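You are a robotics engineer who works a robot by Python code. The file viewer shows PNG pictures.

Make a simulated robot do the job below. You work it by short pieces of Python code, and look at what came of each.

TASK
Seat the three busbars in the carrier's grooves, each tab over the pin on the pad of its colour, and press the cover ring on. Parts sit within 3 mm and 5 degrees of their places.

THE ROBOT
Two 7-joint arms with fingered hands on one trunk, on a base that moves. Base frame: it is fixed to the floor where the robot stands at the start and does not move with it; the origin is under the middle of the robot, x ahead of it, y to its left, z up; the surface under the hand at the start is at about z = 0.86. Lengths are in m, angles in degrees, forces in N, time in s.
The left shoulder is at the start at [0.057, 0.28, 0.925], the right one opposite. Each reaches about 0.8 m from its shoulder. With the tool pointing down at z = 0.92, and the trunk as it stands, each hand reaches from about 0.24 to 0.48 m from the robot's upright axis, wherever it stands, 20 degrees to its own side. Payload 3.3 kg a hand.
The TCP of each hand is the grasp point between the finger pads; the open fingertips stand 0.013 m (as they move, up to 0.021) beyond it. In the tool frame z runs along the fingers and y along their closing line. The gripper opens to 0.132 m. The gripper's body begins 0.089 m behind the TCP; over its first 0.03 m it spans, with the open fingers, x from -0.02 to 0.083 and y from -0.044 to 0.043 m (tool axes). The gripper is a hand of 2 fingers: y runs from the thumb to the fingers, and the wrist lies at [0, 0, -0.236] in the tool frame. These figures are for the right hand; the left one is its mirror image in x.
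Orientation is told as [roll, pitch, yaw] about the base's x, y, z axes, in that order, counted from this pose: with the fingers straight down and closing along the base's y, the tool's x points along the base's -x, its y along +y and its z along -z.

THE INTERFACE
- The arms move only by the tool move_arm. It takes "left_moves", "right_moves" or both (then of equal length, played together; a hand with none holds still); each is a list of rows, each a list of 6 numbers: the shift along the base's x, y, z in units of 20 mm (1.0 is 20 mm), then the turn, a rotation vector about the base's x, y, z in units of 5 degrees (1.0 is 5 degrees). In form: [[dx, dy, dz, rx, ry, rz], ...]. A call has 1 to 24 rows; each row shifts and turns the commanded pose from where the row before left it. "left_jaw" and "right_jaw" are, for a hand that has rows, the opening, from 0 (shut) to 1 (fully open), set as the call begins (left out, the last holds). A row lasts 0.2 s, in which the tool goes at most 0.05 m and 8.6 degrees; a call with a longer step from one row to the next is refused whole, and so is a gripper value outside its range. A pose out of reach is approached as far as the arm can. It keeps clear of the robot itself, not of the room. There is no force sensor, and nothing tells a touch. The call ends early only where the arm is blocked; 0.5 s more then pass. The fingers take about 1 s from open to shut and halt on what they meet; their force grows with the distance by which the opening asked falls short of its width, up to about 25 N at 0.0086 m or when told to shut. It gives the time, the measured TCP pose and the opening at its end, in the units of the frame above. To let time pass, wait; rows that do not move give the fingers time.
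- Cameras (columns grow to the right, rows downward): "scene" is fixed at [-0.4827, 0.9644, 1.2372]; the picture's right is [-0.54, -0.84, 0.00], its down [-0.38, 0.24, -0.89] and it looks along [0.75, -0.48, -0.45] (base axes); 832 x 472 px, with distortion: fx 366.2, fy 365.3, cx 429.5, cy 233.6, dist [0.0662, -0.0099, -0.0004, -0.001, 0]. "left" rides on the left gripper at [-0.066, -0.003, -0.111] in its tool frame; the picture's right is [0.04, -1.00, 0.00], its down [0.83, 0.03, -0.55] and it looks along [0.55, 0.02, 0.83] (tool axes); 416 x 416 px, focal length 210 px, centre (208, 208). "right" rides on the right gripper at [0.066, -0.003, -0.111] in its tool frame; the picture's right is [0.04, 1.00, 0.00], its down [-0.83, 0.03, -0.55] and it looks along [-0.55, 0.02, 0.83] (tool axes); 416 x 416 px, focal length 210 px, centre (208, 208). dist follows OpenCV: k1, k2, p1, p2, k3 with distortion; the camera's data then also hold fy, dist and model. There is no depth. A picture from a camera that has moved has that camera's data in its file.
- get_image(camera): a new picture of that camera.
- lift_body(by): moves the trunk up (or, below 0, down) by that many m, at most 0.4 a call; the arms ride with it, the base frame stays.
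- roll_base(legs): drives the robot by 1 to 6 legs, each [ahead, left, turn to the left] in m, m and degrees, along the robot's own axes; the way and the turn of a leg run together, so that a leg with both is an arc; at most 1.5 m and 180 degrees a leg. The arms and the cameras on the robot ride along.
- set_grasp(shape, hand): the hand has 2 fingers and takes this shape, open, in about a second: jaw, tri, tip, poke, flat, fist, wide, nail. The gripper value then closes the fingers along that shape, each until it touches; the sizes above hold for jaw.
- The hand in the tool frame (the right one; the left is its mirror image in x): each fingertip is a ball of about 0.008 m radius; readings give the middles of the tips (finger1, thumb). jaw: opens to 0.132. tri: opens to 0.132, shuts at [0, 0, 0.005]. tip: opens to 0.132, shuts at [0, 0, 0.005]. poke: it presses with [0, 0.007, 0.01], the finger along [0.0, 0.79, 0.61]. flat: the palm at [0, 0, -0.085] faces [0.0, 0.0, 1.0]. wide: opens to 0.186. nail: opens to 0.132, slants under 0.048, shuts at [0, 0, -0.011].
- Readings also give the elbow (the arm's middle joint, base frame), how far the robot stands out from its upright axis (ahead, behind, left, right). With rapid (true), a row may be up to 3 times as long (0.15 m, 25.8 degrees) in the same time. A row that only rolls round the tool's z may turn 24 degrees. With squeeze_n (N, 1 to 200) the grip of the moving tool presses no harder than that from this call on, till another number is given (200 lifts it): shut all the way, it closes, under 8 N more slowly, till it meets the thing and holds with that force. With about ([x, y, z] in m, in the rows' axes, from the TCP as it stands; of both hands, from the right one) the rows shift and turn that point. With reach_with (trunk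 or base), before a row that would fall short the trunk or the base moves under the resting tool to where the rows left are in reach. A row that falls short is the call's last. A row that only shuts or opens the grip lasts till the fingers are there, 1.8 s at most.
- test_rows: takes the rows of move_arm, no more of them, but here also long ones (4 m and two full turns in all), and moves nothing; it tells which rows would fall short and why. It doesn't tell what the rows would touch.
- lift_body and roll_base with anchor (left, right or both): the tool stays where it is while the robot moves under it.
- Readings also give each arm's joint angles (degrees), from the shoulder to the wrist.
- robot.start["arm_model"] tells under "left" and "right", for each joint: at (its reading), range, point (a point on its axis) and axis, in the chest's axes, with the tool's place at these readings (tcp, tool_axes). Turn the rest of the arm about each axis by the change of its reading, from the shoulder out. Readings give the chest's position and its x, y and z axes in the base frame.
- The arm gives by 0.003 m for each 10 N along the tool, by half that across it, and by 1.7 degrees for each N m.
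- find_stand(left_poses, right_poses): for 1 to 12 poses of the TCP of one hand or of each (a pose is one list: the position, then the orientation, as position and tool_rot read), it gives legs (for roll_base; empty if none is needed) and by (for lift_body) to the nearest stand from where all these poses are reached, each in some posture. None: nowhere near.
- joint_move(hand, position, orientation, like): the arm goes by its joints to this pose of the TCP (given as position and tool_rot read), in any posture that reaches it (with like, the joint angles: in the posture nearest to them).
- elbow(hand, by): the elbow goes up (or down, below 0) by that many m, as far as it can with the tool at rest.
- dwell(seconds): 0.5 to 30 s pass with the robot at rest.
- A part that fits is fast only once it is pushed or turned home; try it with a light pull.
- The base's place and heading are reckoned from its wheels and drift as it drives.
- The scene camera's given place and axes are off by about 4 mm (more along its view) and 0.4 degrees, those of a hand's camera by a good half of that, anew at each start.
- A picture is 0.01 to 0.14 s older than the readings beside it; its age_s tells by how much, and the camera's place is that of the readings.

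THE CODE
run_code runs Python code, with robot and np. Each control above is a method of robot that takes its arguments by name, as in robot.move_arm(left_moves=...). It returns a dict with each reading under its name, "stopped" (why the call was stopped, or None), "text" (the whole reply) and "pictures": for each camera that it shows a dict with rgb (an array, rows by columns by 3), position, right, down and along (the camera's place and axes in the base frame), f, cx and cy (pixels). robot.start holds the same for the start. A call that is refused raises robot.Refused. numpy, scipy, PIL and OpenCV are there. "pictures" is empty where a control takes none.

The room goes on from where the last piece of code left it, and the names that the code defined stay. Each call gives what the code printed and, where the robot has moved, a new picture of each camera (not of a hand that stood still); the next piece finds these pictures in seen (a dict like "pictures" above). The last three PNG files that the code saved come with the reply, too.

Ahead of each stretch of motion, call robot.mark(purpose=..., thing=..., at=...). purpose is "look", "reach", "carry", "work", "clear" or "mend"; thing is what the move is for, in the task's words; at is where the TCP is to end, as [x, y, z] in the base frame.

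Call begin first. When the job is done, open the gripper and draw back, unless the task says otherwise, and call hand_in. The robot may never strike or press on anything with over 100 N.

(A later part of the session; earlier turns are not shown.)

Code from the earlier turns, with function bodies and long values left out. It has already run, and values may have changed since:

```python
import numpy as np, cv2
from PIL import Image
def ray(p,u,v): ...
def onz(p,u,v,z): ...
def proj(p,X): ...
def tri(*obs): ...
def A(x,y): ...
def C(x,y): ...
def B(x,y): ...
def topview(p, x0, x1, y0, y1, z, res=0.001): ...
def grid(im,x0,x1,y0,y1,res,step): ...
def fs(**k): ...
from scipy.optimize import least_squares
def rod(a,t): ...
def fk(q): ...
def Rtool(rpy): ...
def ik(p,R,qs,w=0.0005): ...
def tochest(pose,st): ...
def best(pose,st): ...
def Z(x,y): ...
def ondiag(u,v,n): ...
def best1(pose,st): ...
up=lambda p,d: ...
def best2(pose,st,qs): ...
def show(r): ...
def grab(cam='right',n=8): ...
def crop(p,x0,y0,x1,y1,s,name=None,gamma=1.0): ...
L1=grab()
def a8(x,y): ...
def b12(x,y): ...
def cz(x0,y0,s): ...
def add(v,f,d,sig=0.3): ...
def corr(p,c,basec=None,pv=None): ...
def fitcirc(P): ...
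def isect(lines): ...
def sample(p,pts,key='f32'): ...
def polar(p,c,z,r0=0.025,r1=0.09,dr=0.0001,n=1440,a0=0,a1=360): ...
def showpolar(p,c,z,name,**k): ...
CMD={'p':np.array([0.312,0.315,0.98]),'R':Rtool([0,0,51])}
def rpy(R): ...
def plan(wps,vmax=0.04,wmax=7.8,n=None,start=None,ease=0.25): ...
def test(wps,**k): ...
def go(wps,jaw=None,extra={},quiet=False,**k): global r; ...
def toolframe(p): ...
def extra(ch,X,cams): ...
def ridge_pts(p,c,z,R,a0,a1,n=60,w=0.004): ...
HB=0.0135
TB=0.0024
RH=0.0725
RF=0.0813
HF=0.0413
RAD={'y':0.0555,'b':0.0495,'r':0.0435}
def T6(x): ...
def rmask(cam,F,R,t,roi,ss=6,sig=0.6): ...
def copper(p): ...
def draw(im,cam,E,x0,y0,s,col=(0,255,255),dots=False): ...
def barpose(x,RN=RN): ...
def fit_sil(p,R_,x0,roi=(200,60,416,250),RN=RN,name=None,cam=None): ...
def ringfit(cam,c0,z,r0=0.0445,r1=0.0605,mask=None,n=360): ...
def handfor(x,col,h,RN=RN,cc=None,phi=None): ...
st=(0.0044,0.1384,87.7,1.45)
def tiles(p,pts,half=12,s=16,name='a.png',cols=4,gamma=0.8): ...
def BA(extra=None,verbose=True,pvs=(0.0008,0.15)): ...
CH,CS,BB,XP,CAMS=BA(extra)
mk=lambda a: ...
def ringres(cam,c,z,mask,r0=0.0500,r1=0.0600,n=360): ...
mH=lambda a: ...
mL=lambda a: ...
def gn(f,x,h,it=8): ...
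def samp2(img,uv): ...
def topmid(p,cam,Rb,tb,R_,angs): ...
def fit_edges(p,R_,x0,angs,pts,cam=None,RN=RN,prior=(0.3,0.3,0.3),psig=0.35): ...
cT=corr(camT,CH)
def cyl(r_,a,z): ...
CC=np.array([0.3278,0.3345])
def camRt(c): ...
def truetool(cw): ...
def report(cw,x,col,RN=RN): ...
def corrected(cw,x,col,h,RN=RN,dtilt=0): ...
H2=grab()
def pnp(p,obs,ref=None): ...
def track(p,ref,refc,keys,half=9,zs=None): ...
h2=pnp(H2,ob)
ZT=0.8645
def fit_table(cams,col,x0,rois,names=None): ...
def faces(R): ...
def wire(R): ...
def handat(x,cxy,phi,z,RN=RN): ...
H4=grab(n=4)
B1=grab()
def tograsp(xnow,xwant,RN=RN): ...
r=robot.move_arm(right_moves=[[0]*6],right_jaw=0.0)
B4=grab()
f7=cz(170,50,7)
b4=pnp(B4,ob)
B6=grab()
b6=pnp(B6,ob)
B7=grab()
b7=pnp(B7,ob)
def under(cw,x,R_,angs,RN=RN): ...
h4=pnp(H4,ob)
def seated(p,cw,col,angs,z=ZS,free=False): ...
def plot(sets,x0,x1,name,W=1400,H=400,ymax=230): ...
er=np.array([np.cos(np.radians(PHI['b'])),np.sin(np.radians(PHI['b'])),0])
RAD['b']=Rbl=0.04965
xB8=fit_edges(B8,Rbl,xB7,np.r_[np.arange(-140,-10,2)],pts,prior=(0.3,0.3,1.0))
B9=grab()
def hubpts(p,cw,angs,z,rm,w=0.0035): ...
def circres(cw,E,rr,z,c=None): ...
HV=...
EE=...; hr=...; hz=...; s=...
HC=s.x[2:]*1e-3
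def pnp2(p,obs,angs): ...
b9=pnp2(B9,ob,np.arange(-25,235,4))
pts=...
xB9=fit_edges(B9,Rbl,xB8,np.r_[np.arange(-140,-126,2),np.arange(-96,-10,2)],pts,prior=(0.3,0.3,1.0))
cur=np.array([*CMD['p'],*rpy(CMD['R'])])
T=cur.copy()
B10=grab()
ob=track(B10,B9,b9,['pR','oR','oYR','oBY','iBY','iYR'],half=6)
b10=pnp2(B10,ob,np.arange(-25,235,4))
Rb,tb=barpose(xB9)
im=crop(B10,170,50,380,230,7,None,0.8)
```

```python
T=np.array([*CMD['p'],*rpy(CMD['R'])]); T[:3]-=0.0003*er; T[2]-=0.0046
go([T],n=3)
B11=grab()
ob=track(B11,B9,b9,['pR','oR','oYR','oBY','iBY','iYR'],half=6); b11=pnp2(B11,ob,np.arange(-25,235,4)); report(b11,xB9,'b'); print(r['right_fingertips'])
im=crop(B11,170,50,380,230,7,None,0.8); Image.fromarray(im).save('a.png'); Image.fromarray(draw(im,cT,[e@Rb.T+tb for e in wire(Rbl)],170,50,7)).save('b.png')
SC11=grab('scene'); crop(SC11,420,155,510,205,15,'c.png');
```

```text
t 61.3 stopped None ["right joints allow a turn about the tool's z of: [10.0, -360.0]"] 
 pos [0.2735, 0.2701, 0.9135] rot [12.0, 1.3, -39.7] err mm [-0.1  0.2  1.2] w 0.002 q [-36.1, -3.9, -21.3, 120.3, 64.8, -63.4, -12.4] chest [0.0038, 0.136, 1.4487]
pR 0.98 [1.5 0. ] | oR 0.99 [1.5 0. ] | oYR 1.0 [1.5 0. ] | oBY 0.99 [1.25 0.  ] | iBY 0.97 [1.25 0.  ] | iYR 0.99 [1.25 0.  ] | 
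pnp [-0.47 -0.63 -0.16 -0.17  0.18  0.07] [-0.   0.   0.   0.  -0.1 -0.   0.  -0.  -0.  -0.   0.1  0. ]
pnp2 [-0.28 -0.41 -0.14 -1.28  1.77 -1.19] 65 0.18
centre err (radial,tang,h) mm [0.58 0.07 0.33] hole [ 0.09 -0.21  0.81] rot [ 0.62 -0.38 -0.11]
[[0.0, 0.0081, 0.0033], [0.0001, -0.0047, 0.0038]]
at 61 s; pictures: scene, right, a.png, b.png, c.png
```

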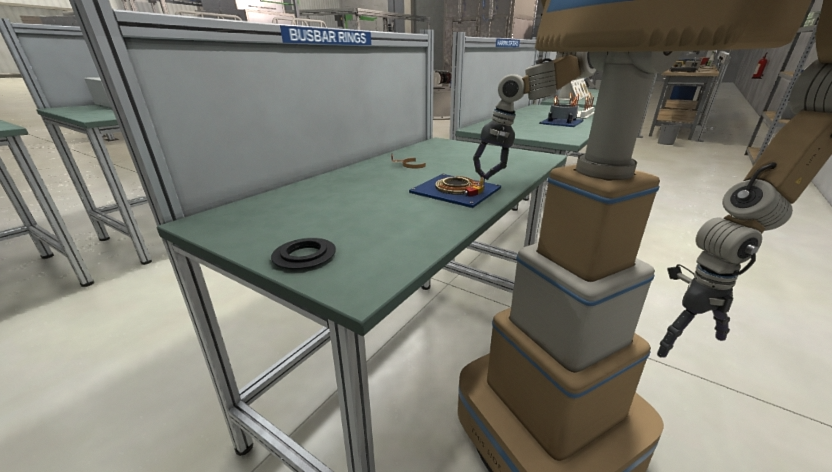

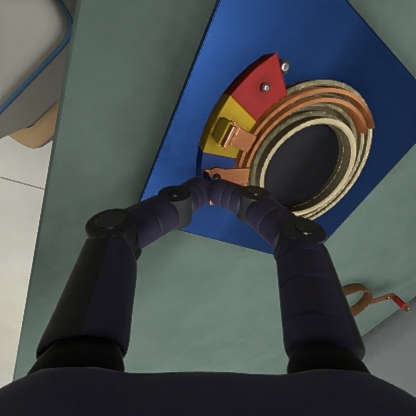

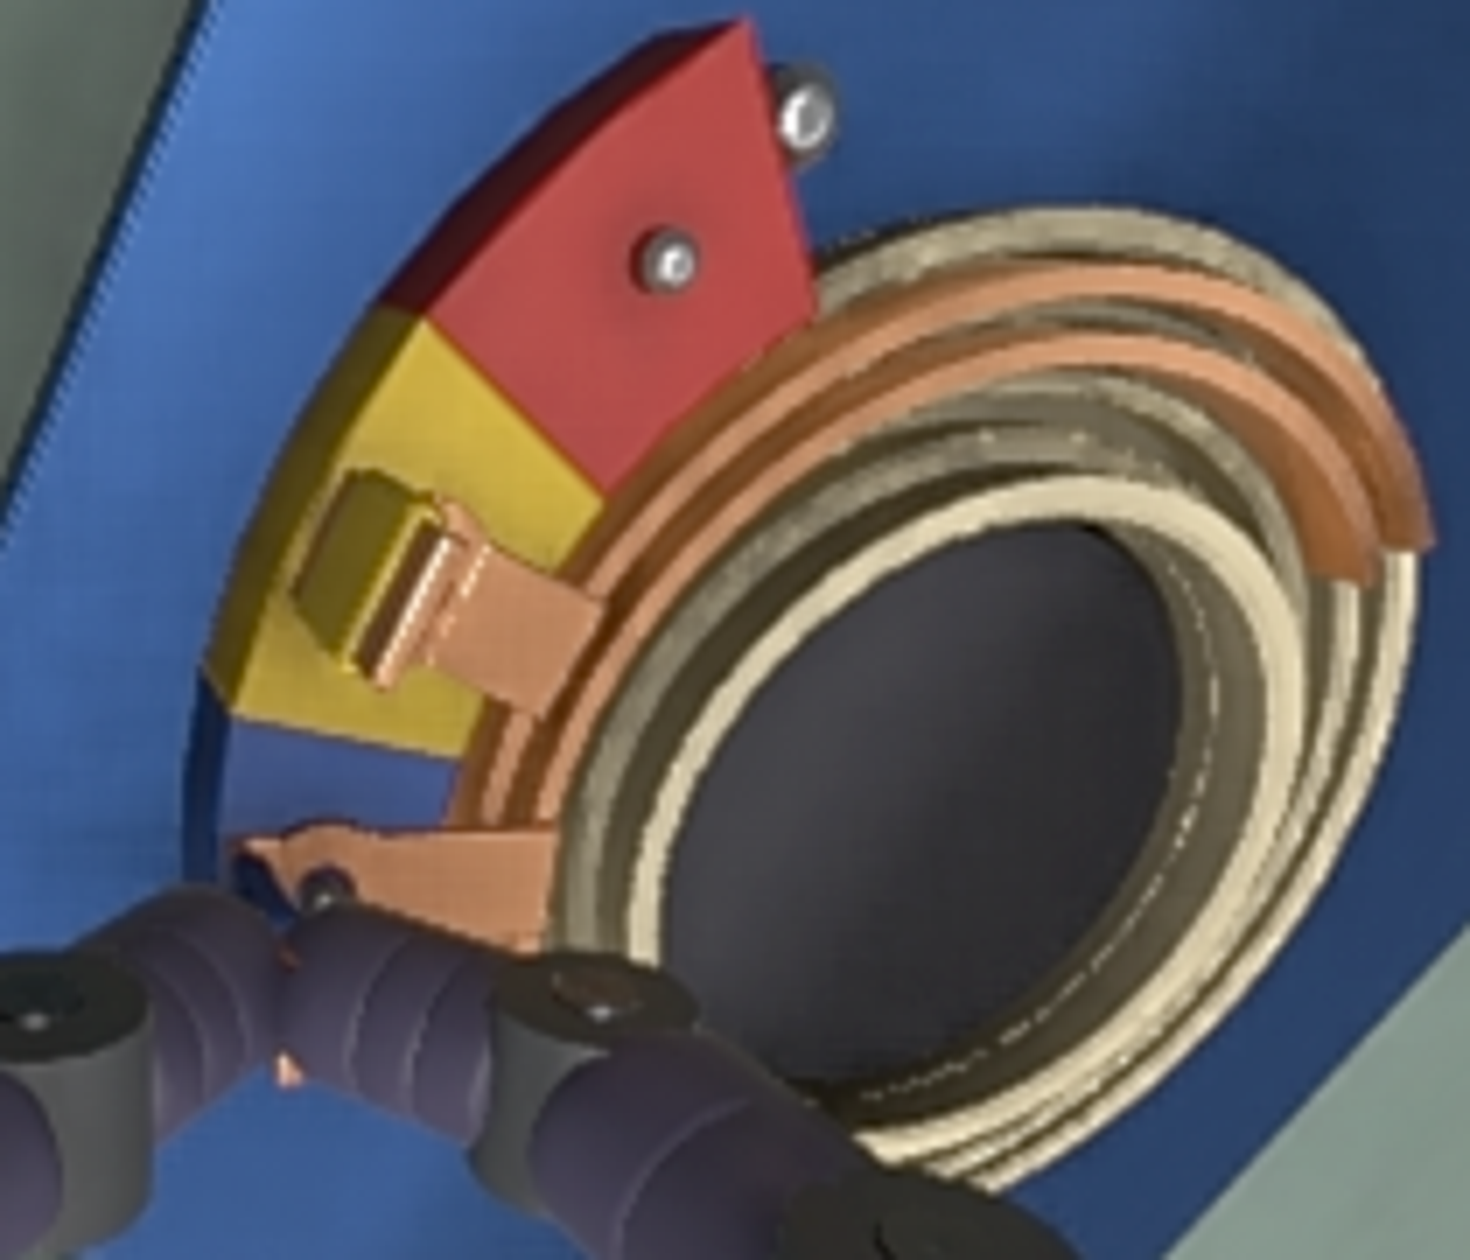

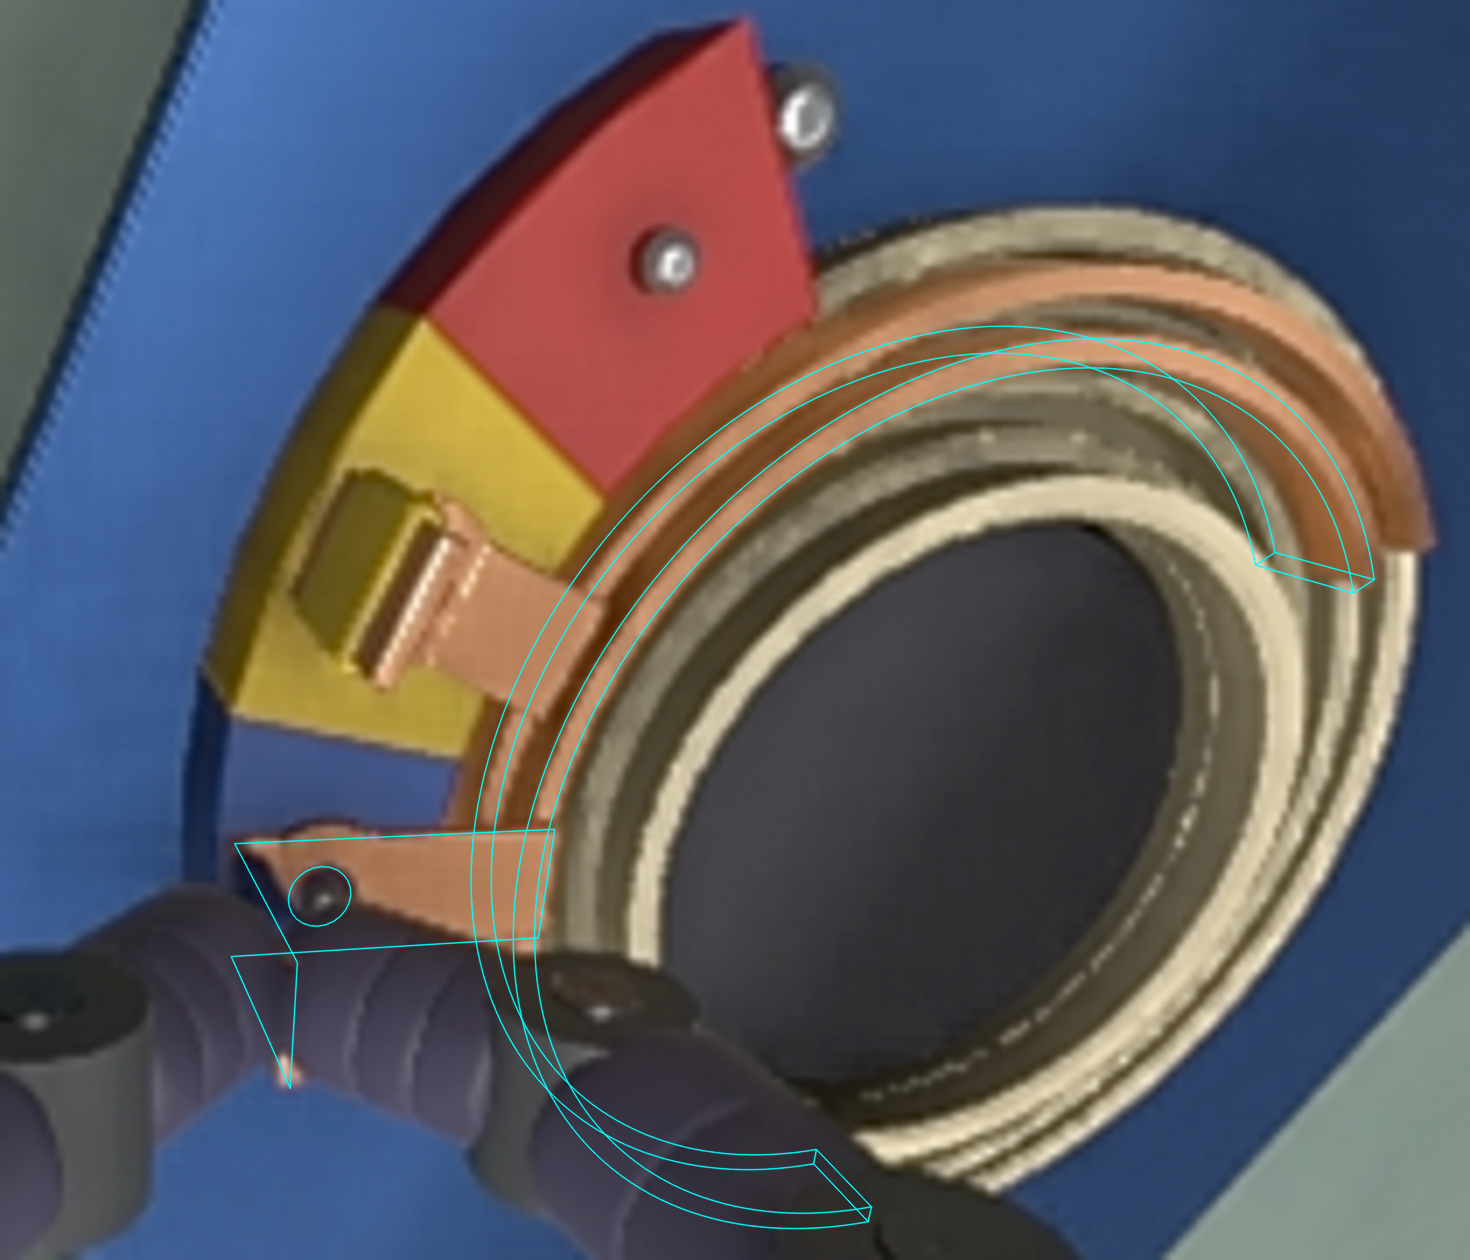

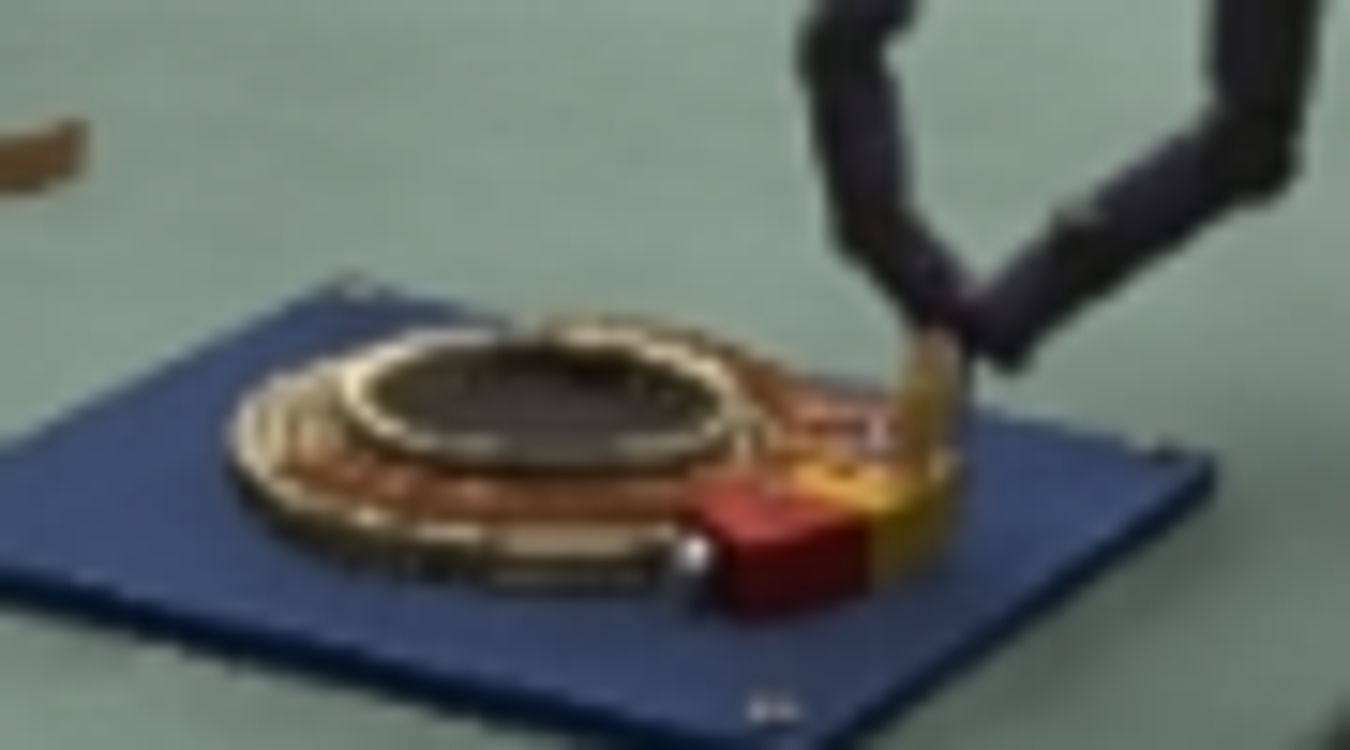

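```python
RN2=np.array([[0,1,0],[1,0,0],[0,0,-1.]]).T; print(np.linalg.det(RN2))
Rr=RAD['r']
xr,ib=fit_table([corr(B1,CH),CAMS['H1'],b11],'r',[625,302,60],[(165,270,245,362),(350,190,416,250),(352,275,416,325)]); print(xr); Image.fromarray(ib).save('a.png')
p0=CMD['p']
for tilt in (0,8,16):
    xw=np.array([0,0.9,5.5,0,-tilt,0]); PR=handat(xw,xr[:2]*1e-3,xr[2],ZT+0.033,RN2); G=handat(xw,xr[:2]*1e-3,xr[2],ZT,RN2); print(tilt,np.round(PR,4))
    W=[[p0[0]+0.002,p0[1],0.947,11,1,-39.5],[0.40,0.30,0.965,4,0,-35],[0.60,0.355,0.955,-tilt*0.8,0,-31],PR]
    test(W+[G])
    for w in (PR,G):
        q,e=ik(*tochest(w,st),np.array([30,30,30,40,0,-85,-10.])); print(round(e,4),np.round(q))
HR=handfor(np.array([0,0.9,5.5,0,-17,0]),'r',0.026,RN2); print(np.round(HR,3))
for qs in ([0,10,-20,110,20,-100,-80],[10,35,-85,114,29,-97,-40],[-30,0,-20,120,65,-60,-120]):
    q,e=ik(*tochest(HR,st),np.array(qs,float)); print(round(e,4),np.round(q))
```

```text
1.0
[628.3552 301.1522  60.4506]
0 [  0.668    0.3711   0.9343   0.       0.     -29.5494]
17 rows; max step 37.7906591340489 mm 2.5661772490795625 deg | every row is in reach
right fingertips at the last pose, as now bent (base frame): [[0.672, 0.378, 0.898], [0.666, 0.367, 0.897]]
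0.0 [ 17.  29.  54.  53. -19. -85. -13.]
0.0 [ 18.  32.  50.  40. -19. -75. -11.]
8 [  0.6684   0.3718   0.9344  -8.       0.     -29.5494]
17 rows; max step 37.828176881852656 mm 2.3570427664401388 deg | right hand would fall short: row 16, 17 (row 16: the arm is stretched; short by 0.007 m and 0.0 degrees; the last pose is in reach with the trunk moved by -0.1 m; with reach_with the robot looks for a place from which the rows are in reach)
right fingertips at the last pose, as now bent (base frame): [[0.673, 0.378, 0.897], [0.666, 0.367, 0.898]]
0.0 [ 26.  36.  43.  33. -14. -84. -13.]
0.0038 [ 35.  40.  38.  12.   0. -69. -26.]
16 [  0.6688   0.3724   0.9343 -16.       0.     -29.5494]
17 rows; max step 37.86963826545489 mm 3.482208902485817 deg | right hand would fall short: row 14, 15, 16, 17 (row 14: the arm is stretched; short by 0.011 m and 0.0 degrees; the last pose is in reach with the trunk moved by -0.2 m; with reach_with the robot looks for a place from which the rows are in reach)
right fingertips at the last pose, as now bent (base frame): [[0.673, 0.379, 0.896], [0.666, 0.367, 0.899]]
0.0111 [ 39.  41.  31.  12.   0. -78. -23.]
0.0228 [ 36.  39.  33.  12.   0. -73. -23.]
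[  0.246   0.334   0.939 -17.      0.     90.057]
0.0 [  -2.   22.  -49.  112.    6. -107.  -48.]
0.0 [   1.   24.  -54.  112.   14. -107.  -51.]
0.0361 [ -21.  -23.  -18.  107.   84.  -46. -170.]
at 61 s; pictures: scene, a.png
```

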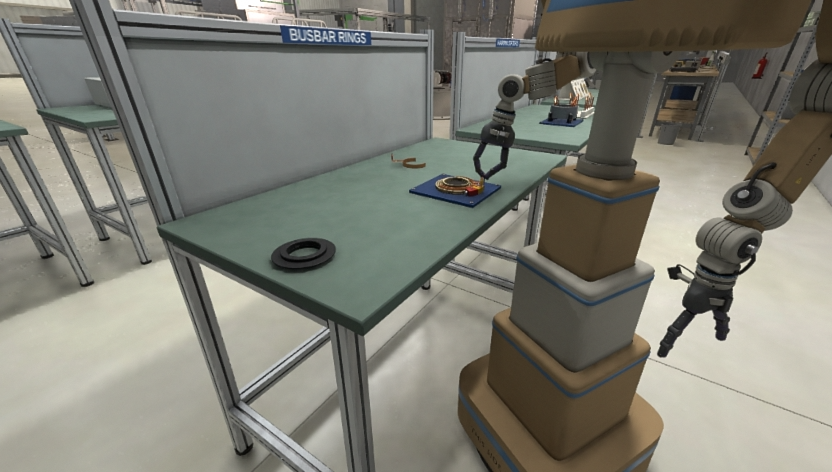

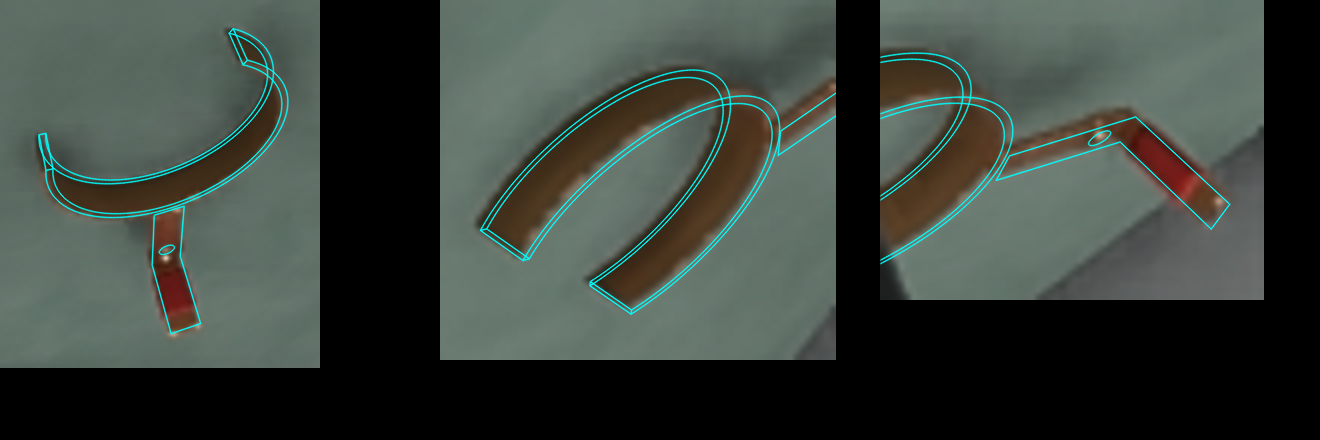

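```python
xw=np.array([0,0.9,5.5,0,0,0]); PR=handat(xw,[0.627,0.3015],60.5,ZT+0.033,RN2)
W=[[p0[0]+0.002,p0[1],0.947,11,1,-39.5],[0.40,0.30,0.962,4,0,-35],[0.60,0.355,0.953,0,0,-31],PR]
robot.mark(purpose="clear",thing="blue busbar",at=[float(p0[0]),float(p0[1]),0.947])
r=robot.move_arm(right_moves=[[0]*6],right_jaw=0.25); print(r['right_gripper_width'],r['clock'])
B12=grab(n=6); crop(B12,170,50,380,230,7,'a.png',0.8)
robot.mark(purpose="reach",thing="red busbar",at=[0.667,0.371,0.901])
go(W,n=21); print(r['right_fingertips'])
R1=grab(); SC12=grab('scene'); crop(SC12,400,150,510,212,12,'b.png'); crop(R1,30,50,260,240,6,'c.png',0.8);
```

```text
0.0342 62.6
t 69.7 stopped None ["right joints allow a turn about the tool's z of: [330.0, -220.0]"] 
 pos [0.6672, 0.3706, 0.9346] rot [-0.2, 0.0, -29.5] err mm [ 0.6 -0.9  0.3] w 0.0337 q [22.2, 25.5, 49.9, 52.4, 24.5, -85.3, -51.5] chest [0.0059, 0.138, 1.4479]
[[0.0007, 0.0235, 0.0057], [0.0005, -0.0252, 0.0036]]
at 70 s; pictures: scene, right, a.png, b.png, c.png
```

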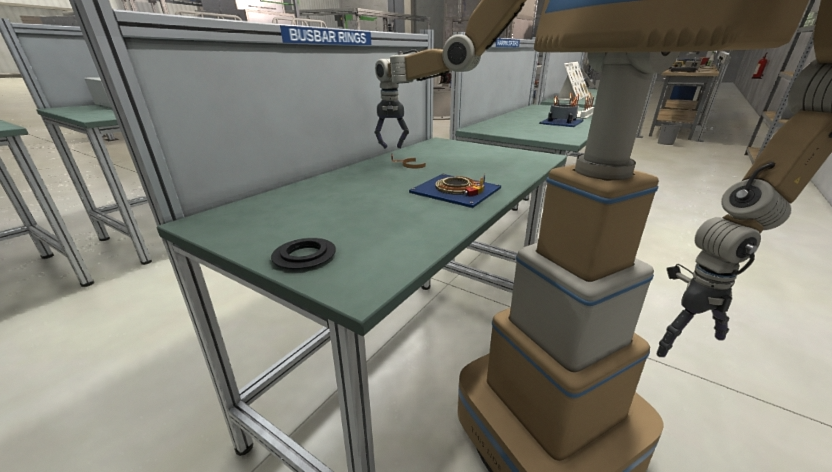

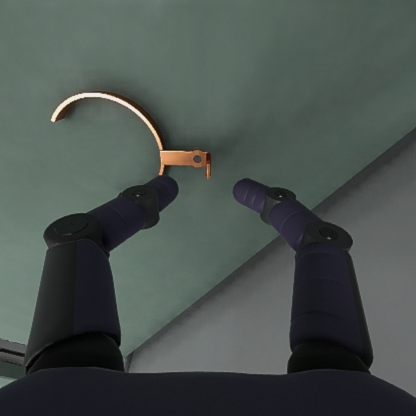

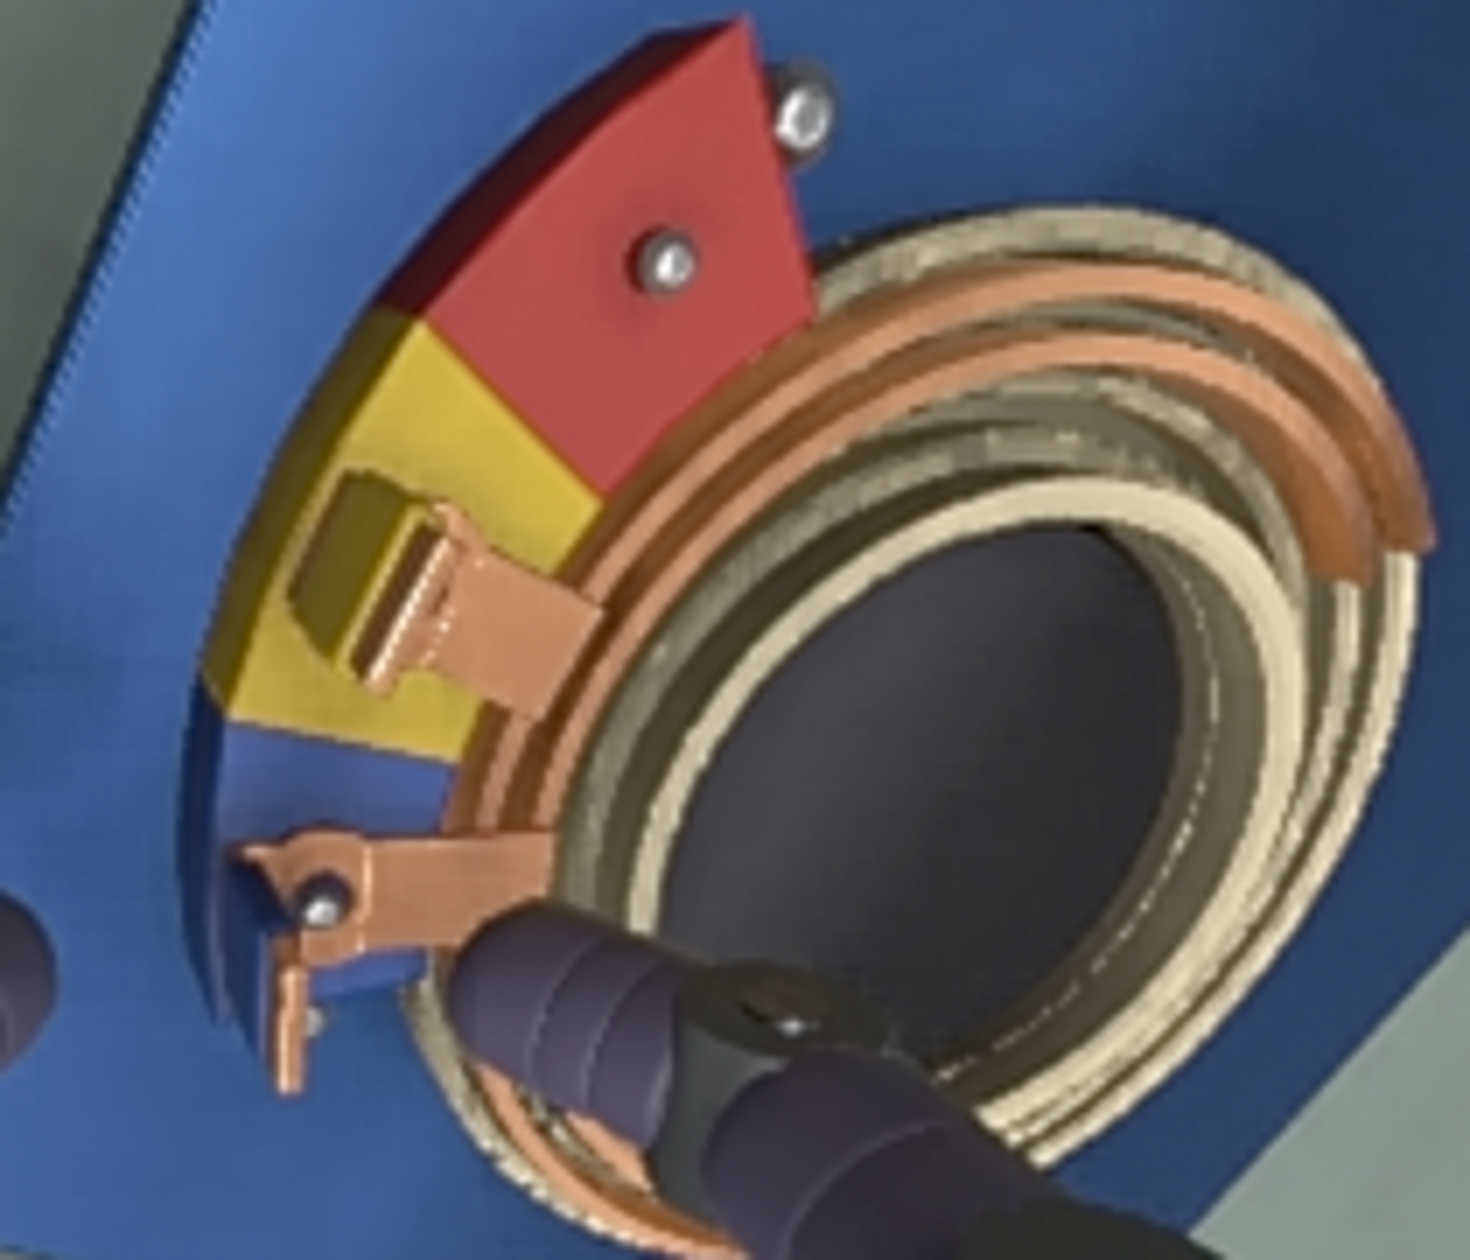

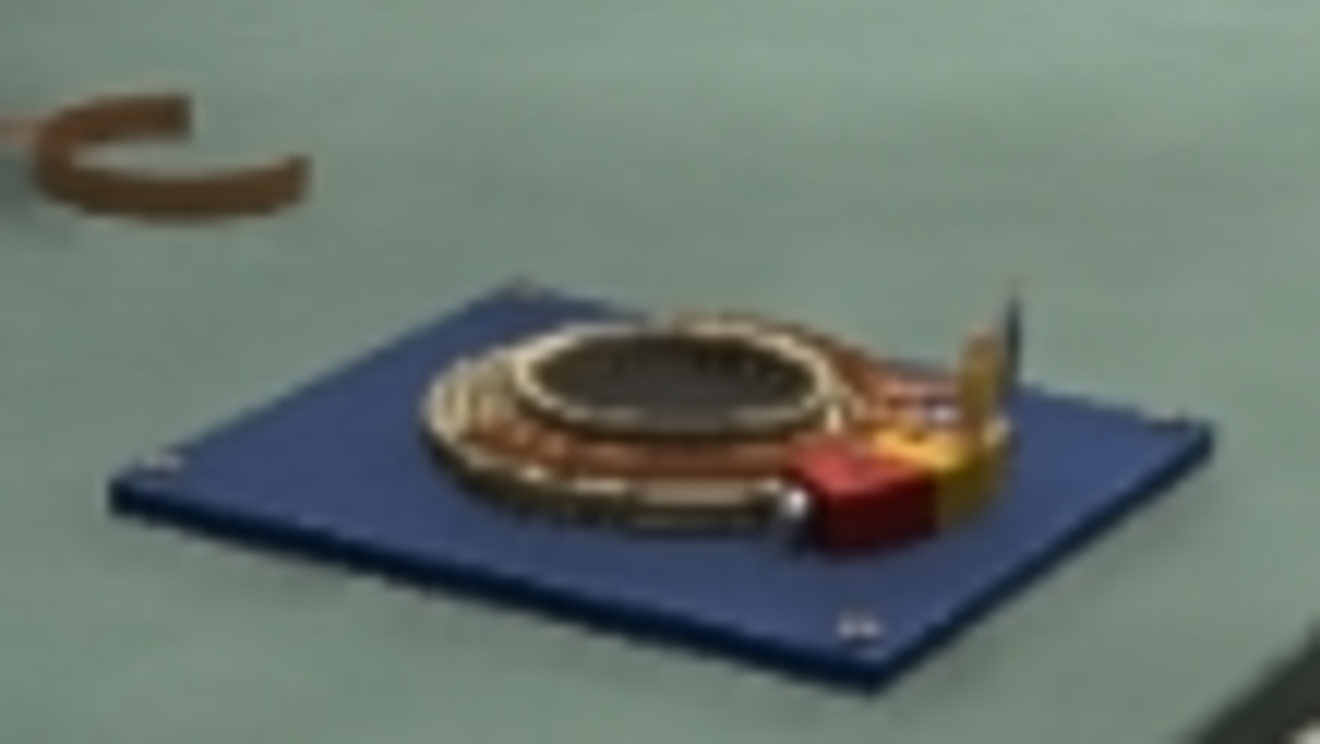

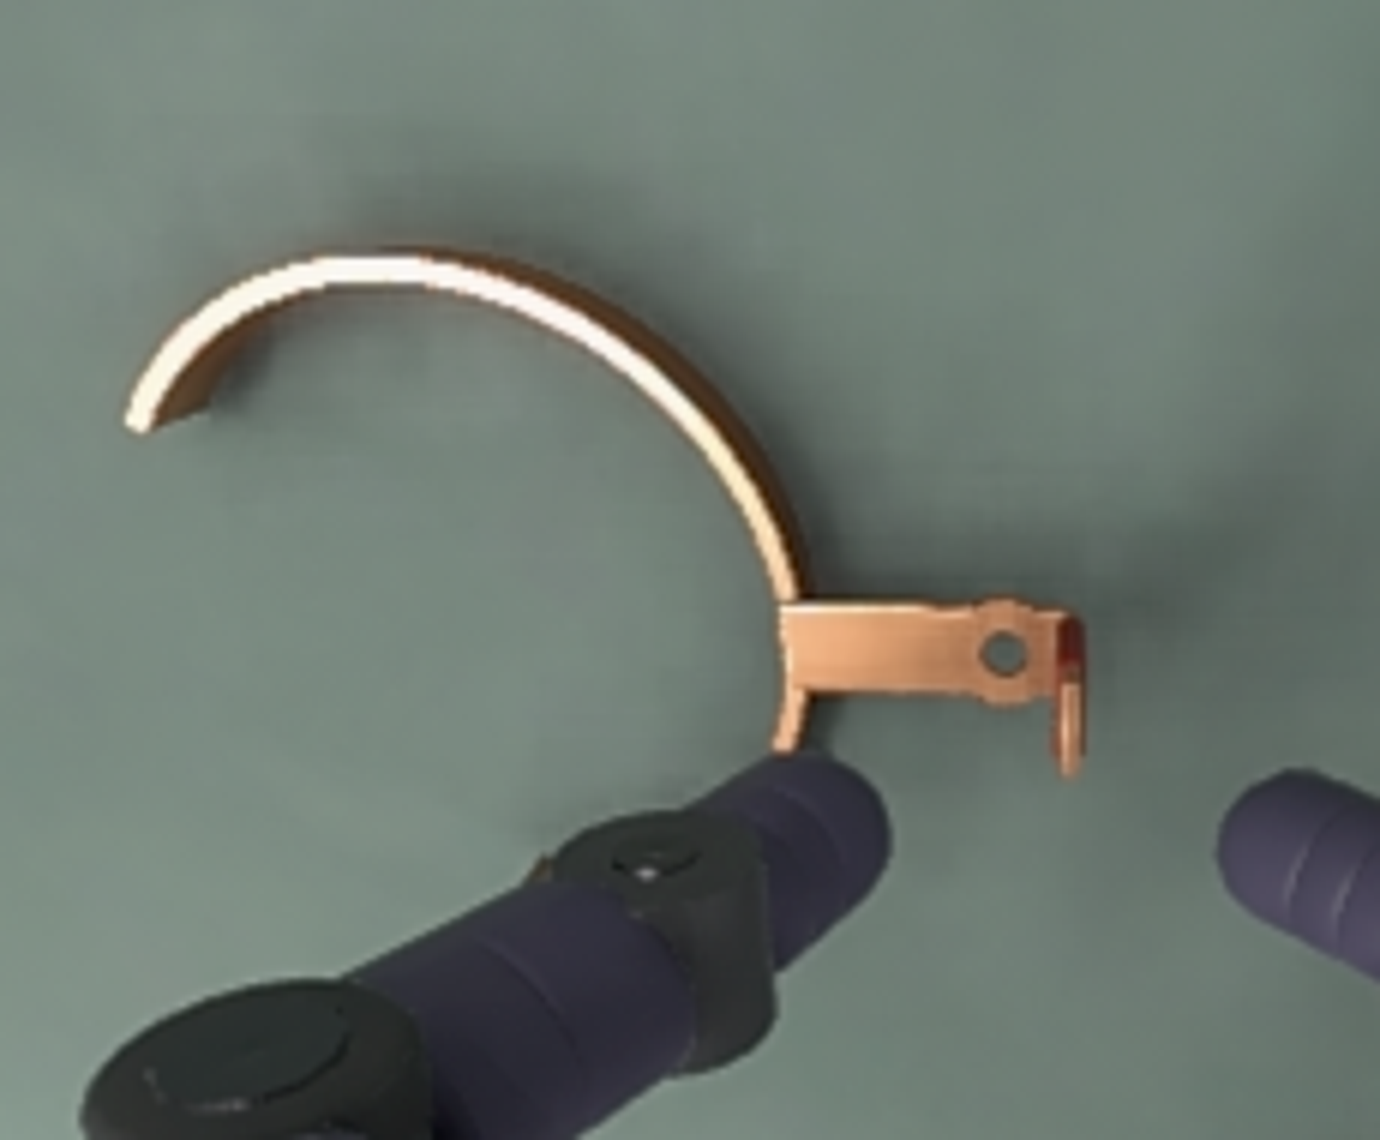

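```python
KG=[0.75]
def topmid(p,cam,Rb,tb,R_,angs):
    f=p['f32']; ch=(f[...,0]-KG[0]*f[...,1]).astype(np.float32); out=[]
    ds=np.linspace(-0.0032,0.0032,65)
    for a in np.radians(angs):
        P=np.stack([(R_+ds)*np.cos(a),(R_+ds)*np.sin(a),np.full(65,HB)],1)@Rb.T+tb; uv=proj(cam,P)
        s=samp2(ch,uv[None])[0]; g=np.gradient(cv2.GaussianBlur(s[None],(0,0),1.5)[0])
        i=np.argmax(g[:34]); j=30+np.argmin(g[30:]); out.append((a,(uv[i]+uv[j])/2,ds[j]-ds[i],min(g[i],-g[j])))
    return out
KG[0]=0.0
r6=cz(30,50,6)
pts=[(cyl(Rr,145,HB),r6(135,431)),(cyl(Rr-TB/2,145,0),r6(208,412)),(np.array([Rr-TB/2,0.006,HB+0.002]),r6(780,602)),(np.array([RF,-0.006,HF]),r6(1068,774)),(np.array([RF,0.006,HF]),r6(1071,683)),(np.array([RH,0,HB+0.002]),r6(1003,653))]
xR1=fit_edges(R1,Rr,np.array([0.5,2.5,38.5,0,0,0]),np.r_[np.arange(12,140,2),np.arange(-28,-12,2)],pts,RN=RN2); print(xR1)
Rb,tb=barpose(xR1,RN2); Image.fromarray(draw(crop(R1,30,50,260,240,6,None,0.8),cT,[e@Rb.T+tb for e in wire(Rr)],30,50,6)).save('a.png')
GR=tograsp(xR1,np.array([0,0.9,5.0,0,0,0]),RN2); print(np.round(GR,4)); test([GR],vmax=0.012)
```

```text
n 70 thick 0.0027 rms px 0.2381714184334244 pts [ 0.  -0.5 -0.3  0.2 -0.2  0.  -0.1  0.3 -0.1 -0.1 -0.  -0.2] sd [0.43 0.12 0.98 0.62 0.42 0.27]
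[ 1.3605  2.2483 39.529  -0.584   0.2584  0.538 ]
pinch point [0.6665 0.3741 0.8948] phi 61.038016598807026 tilt [-0.584   0.2584 61.038 ]
[  0.6661   0.3733   0.8998   0.       0.     -28.962 ]
4 rows; max step 11.527264138226256 mm 0.17933886626901266 deg | every row is in reach
right fingertips at the last pose, as now bent (base frame): [[0.678, 0.394, 0.894], [0.654, 0.352, 0.895]]
at 70 s; pictures: scene, a.png
```

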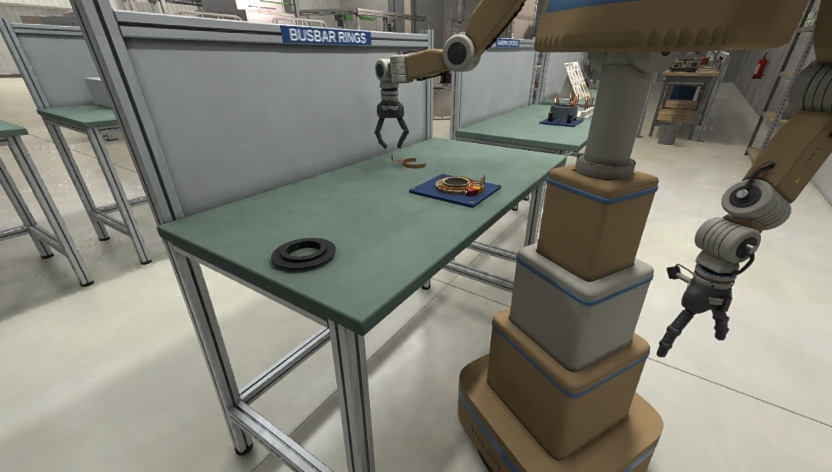

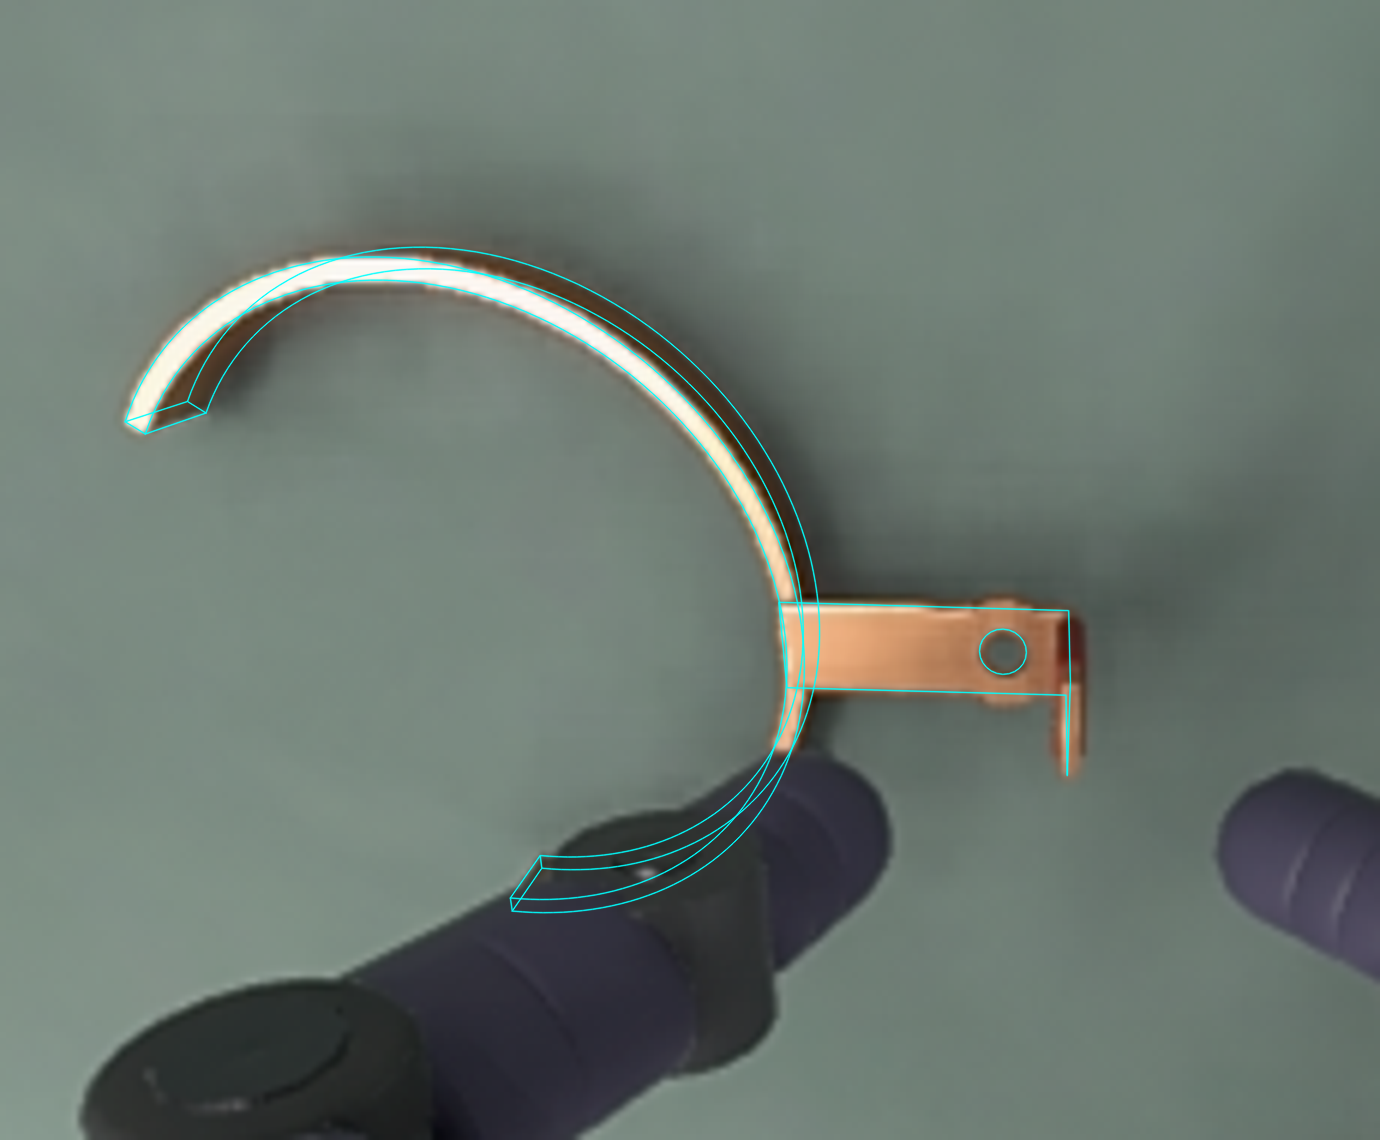

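```python
GR[2]=0.9004
robot.mark(purpose="reach",thing="red busbar",at=[float(x) for x in GR[:3]])
go([GR],vmax=0.012)
r=robot.move_arm(right_moves=[[0]*6],right_jaw=0.0); print(r['right_gripper_width'],r['right_fingertips'],r['clock'])
R2=grab(n=6); crop(R2,10,50,260,240,5,'a.png',0.8)
W=[[GR[0]-0.002,GR[1]-0.001,0.928,-4,0,-28.5],[GR[0]-0.045,GR[1]-0.004,0.958,-16,0,-22]]
test(W,vmax=0.014,wmax=4)
```

```text
t 71.0 stopped None ["right joints allow a turn about the tool's z of: [250.0, -190.0]"] 
 pos [0.6676, 0.374, 0.9006] rot [0.0, 0.0, -29.0] err mm [1.5 0.7 0.2] w 0.0337 q [25.6, 27.2, 53.2, 39.2, 21.3, -74.4, -51.4] chest [0.006, 0.137, 1.45]
0.0007 [[-0.0006, 0.0059, 0.0049], [0.0003, -0.0081, 0.0031]] 72.8
8 rows; max step 13.805351803155121 mm 3.44928929131227 deg | every row is in reach
right fingertips at the last pose, as now bent (base frame): [[0.623, 0.373, 0.951], [0.618, 0.361, 0.956]]
at 73 s; pictures: scene, right, a.png
```

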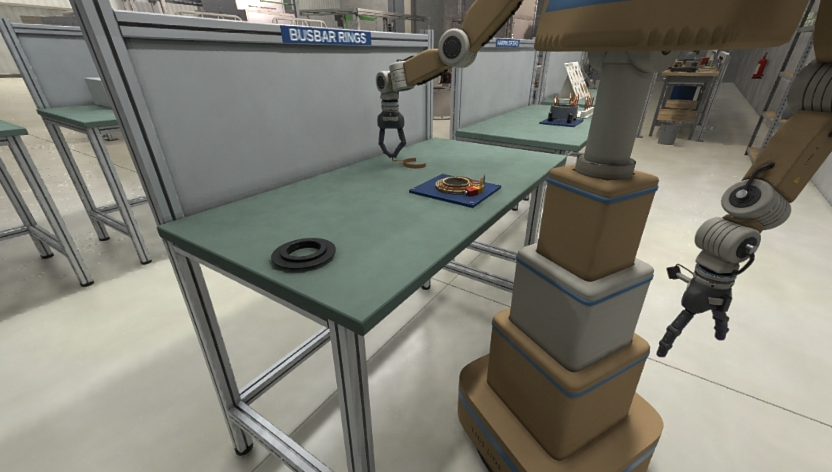

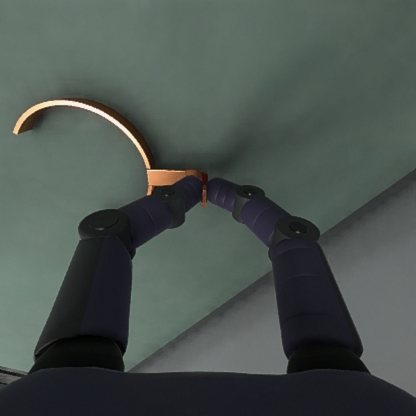

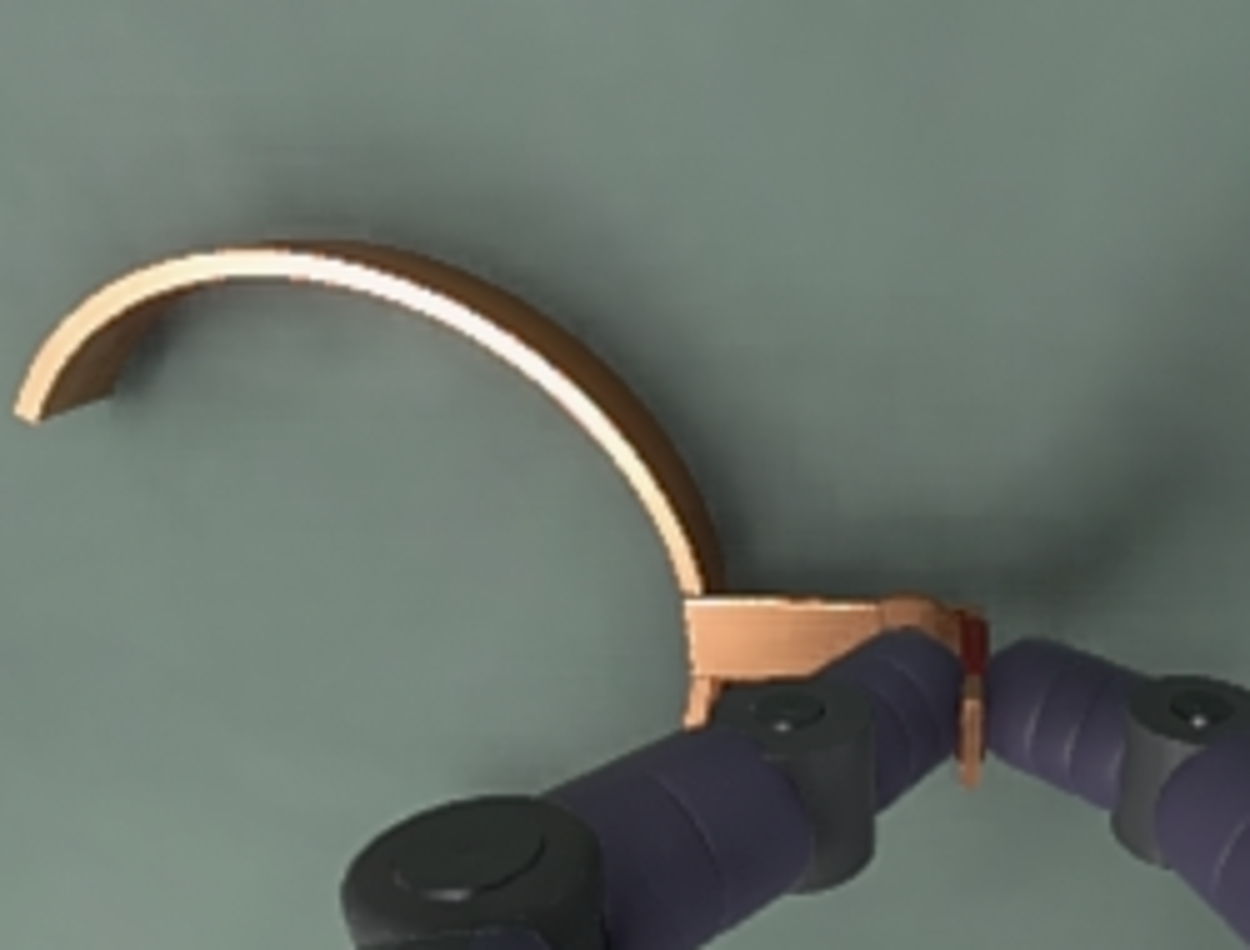

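```python
robot.mark(purpose="carry",thing="red busbar",at=[0.246,0.334,0.912])
go(W,vmax=0.014,wmax=4); print(r['right_fingertips'])
R3=grab(); crop(R3,20,50,240,240,6,'a.png',0.8); SC13=grab('scene'); crop(SC13,380,115,460,185,12,'b.png');
```

```text
t 74.8 stopped None ["right joints allow a turn about the tool's z of: [250.0, -200.0]"] 
 pos [0.6214, 0.3692, 0.9581] rot [-16.1, 0.1, -21.9] err mm [ 0.3 -0.1  0.1] w 0.0012 q [24.6, 29.0, 29.4, 47.9, 27.8, -100.2, -49.2] chest [0.006, 0.1373, 1.45]
[[-0.0006, 0.0059, 0.0049], [0.0003, -0.0081, 0.0031]]
at 75 s; pictures: scene, right, a.png, b.png
```

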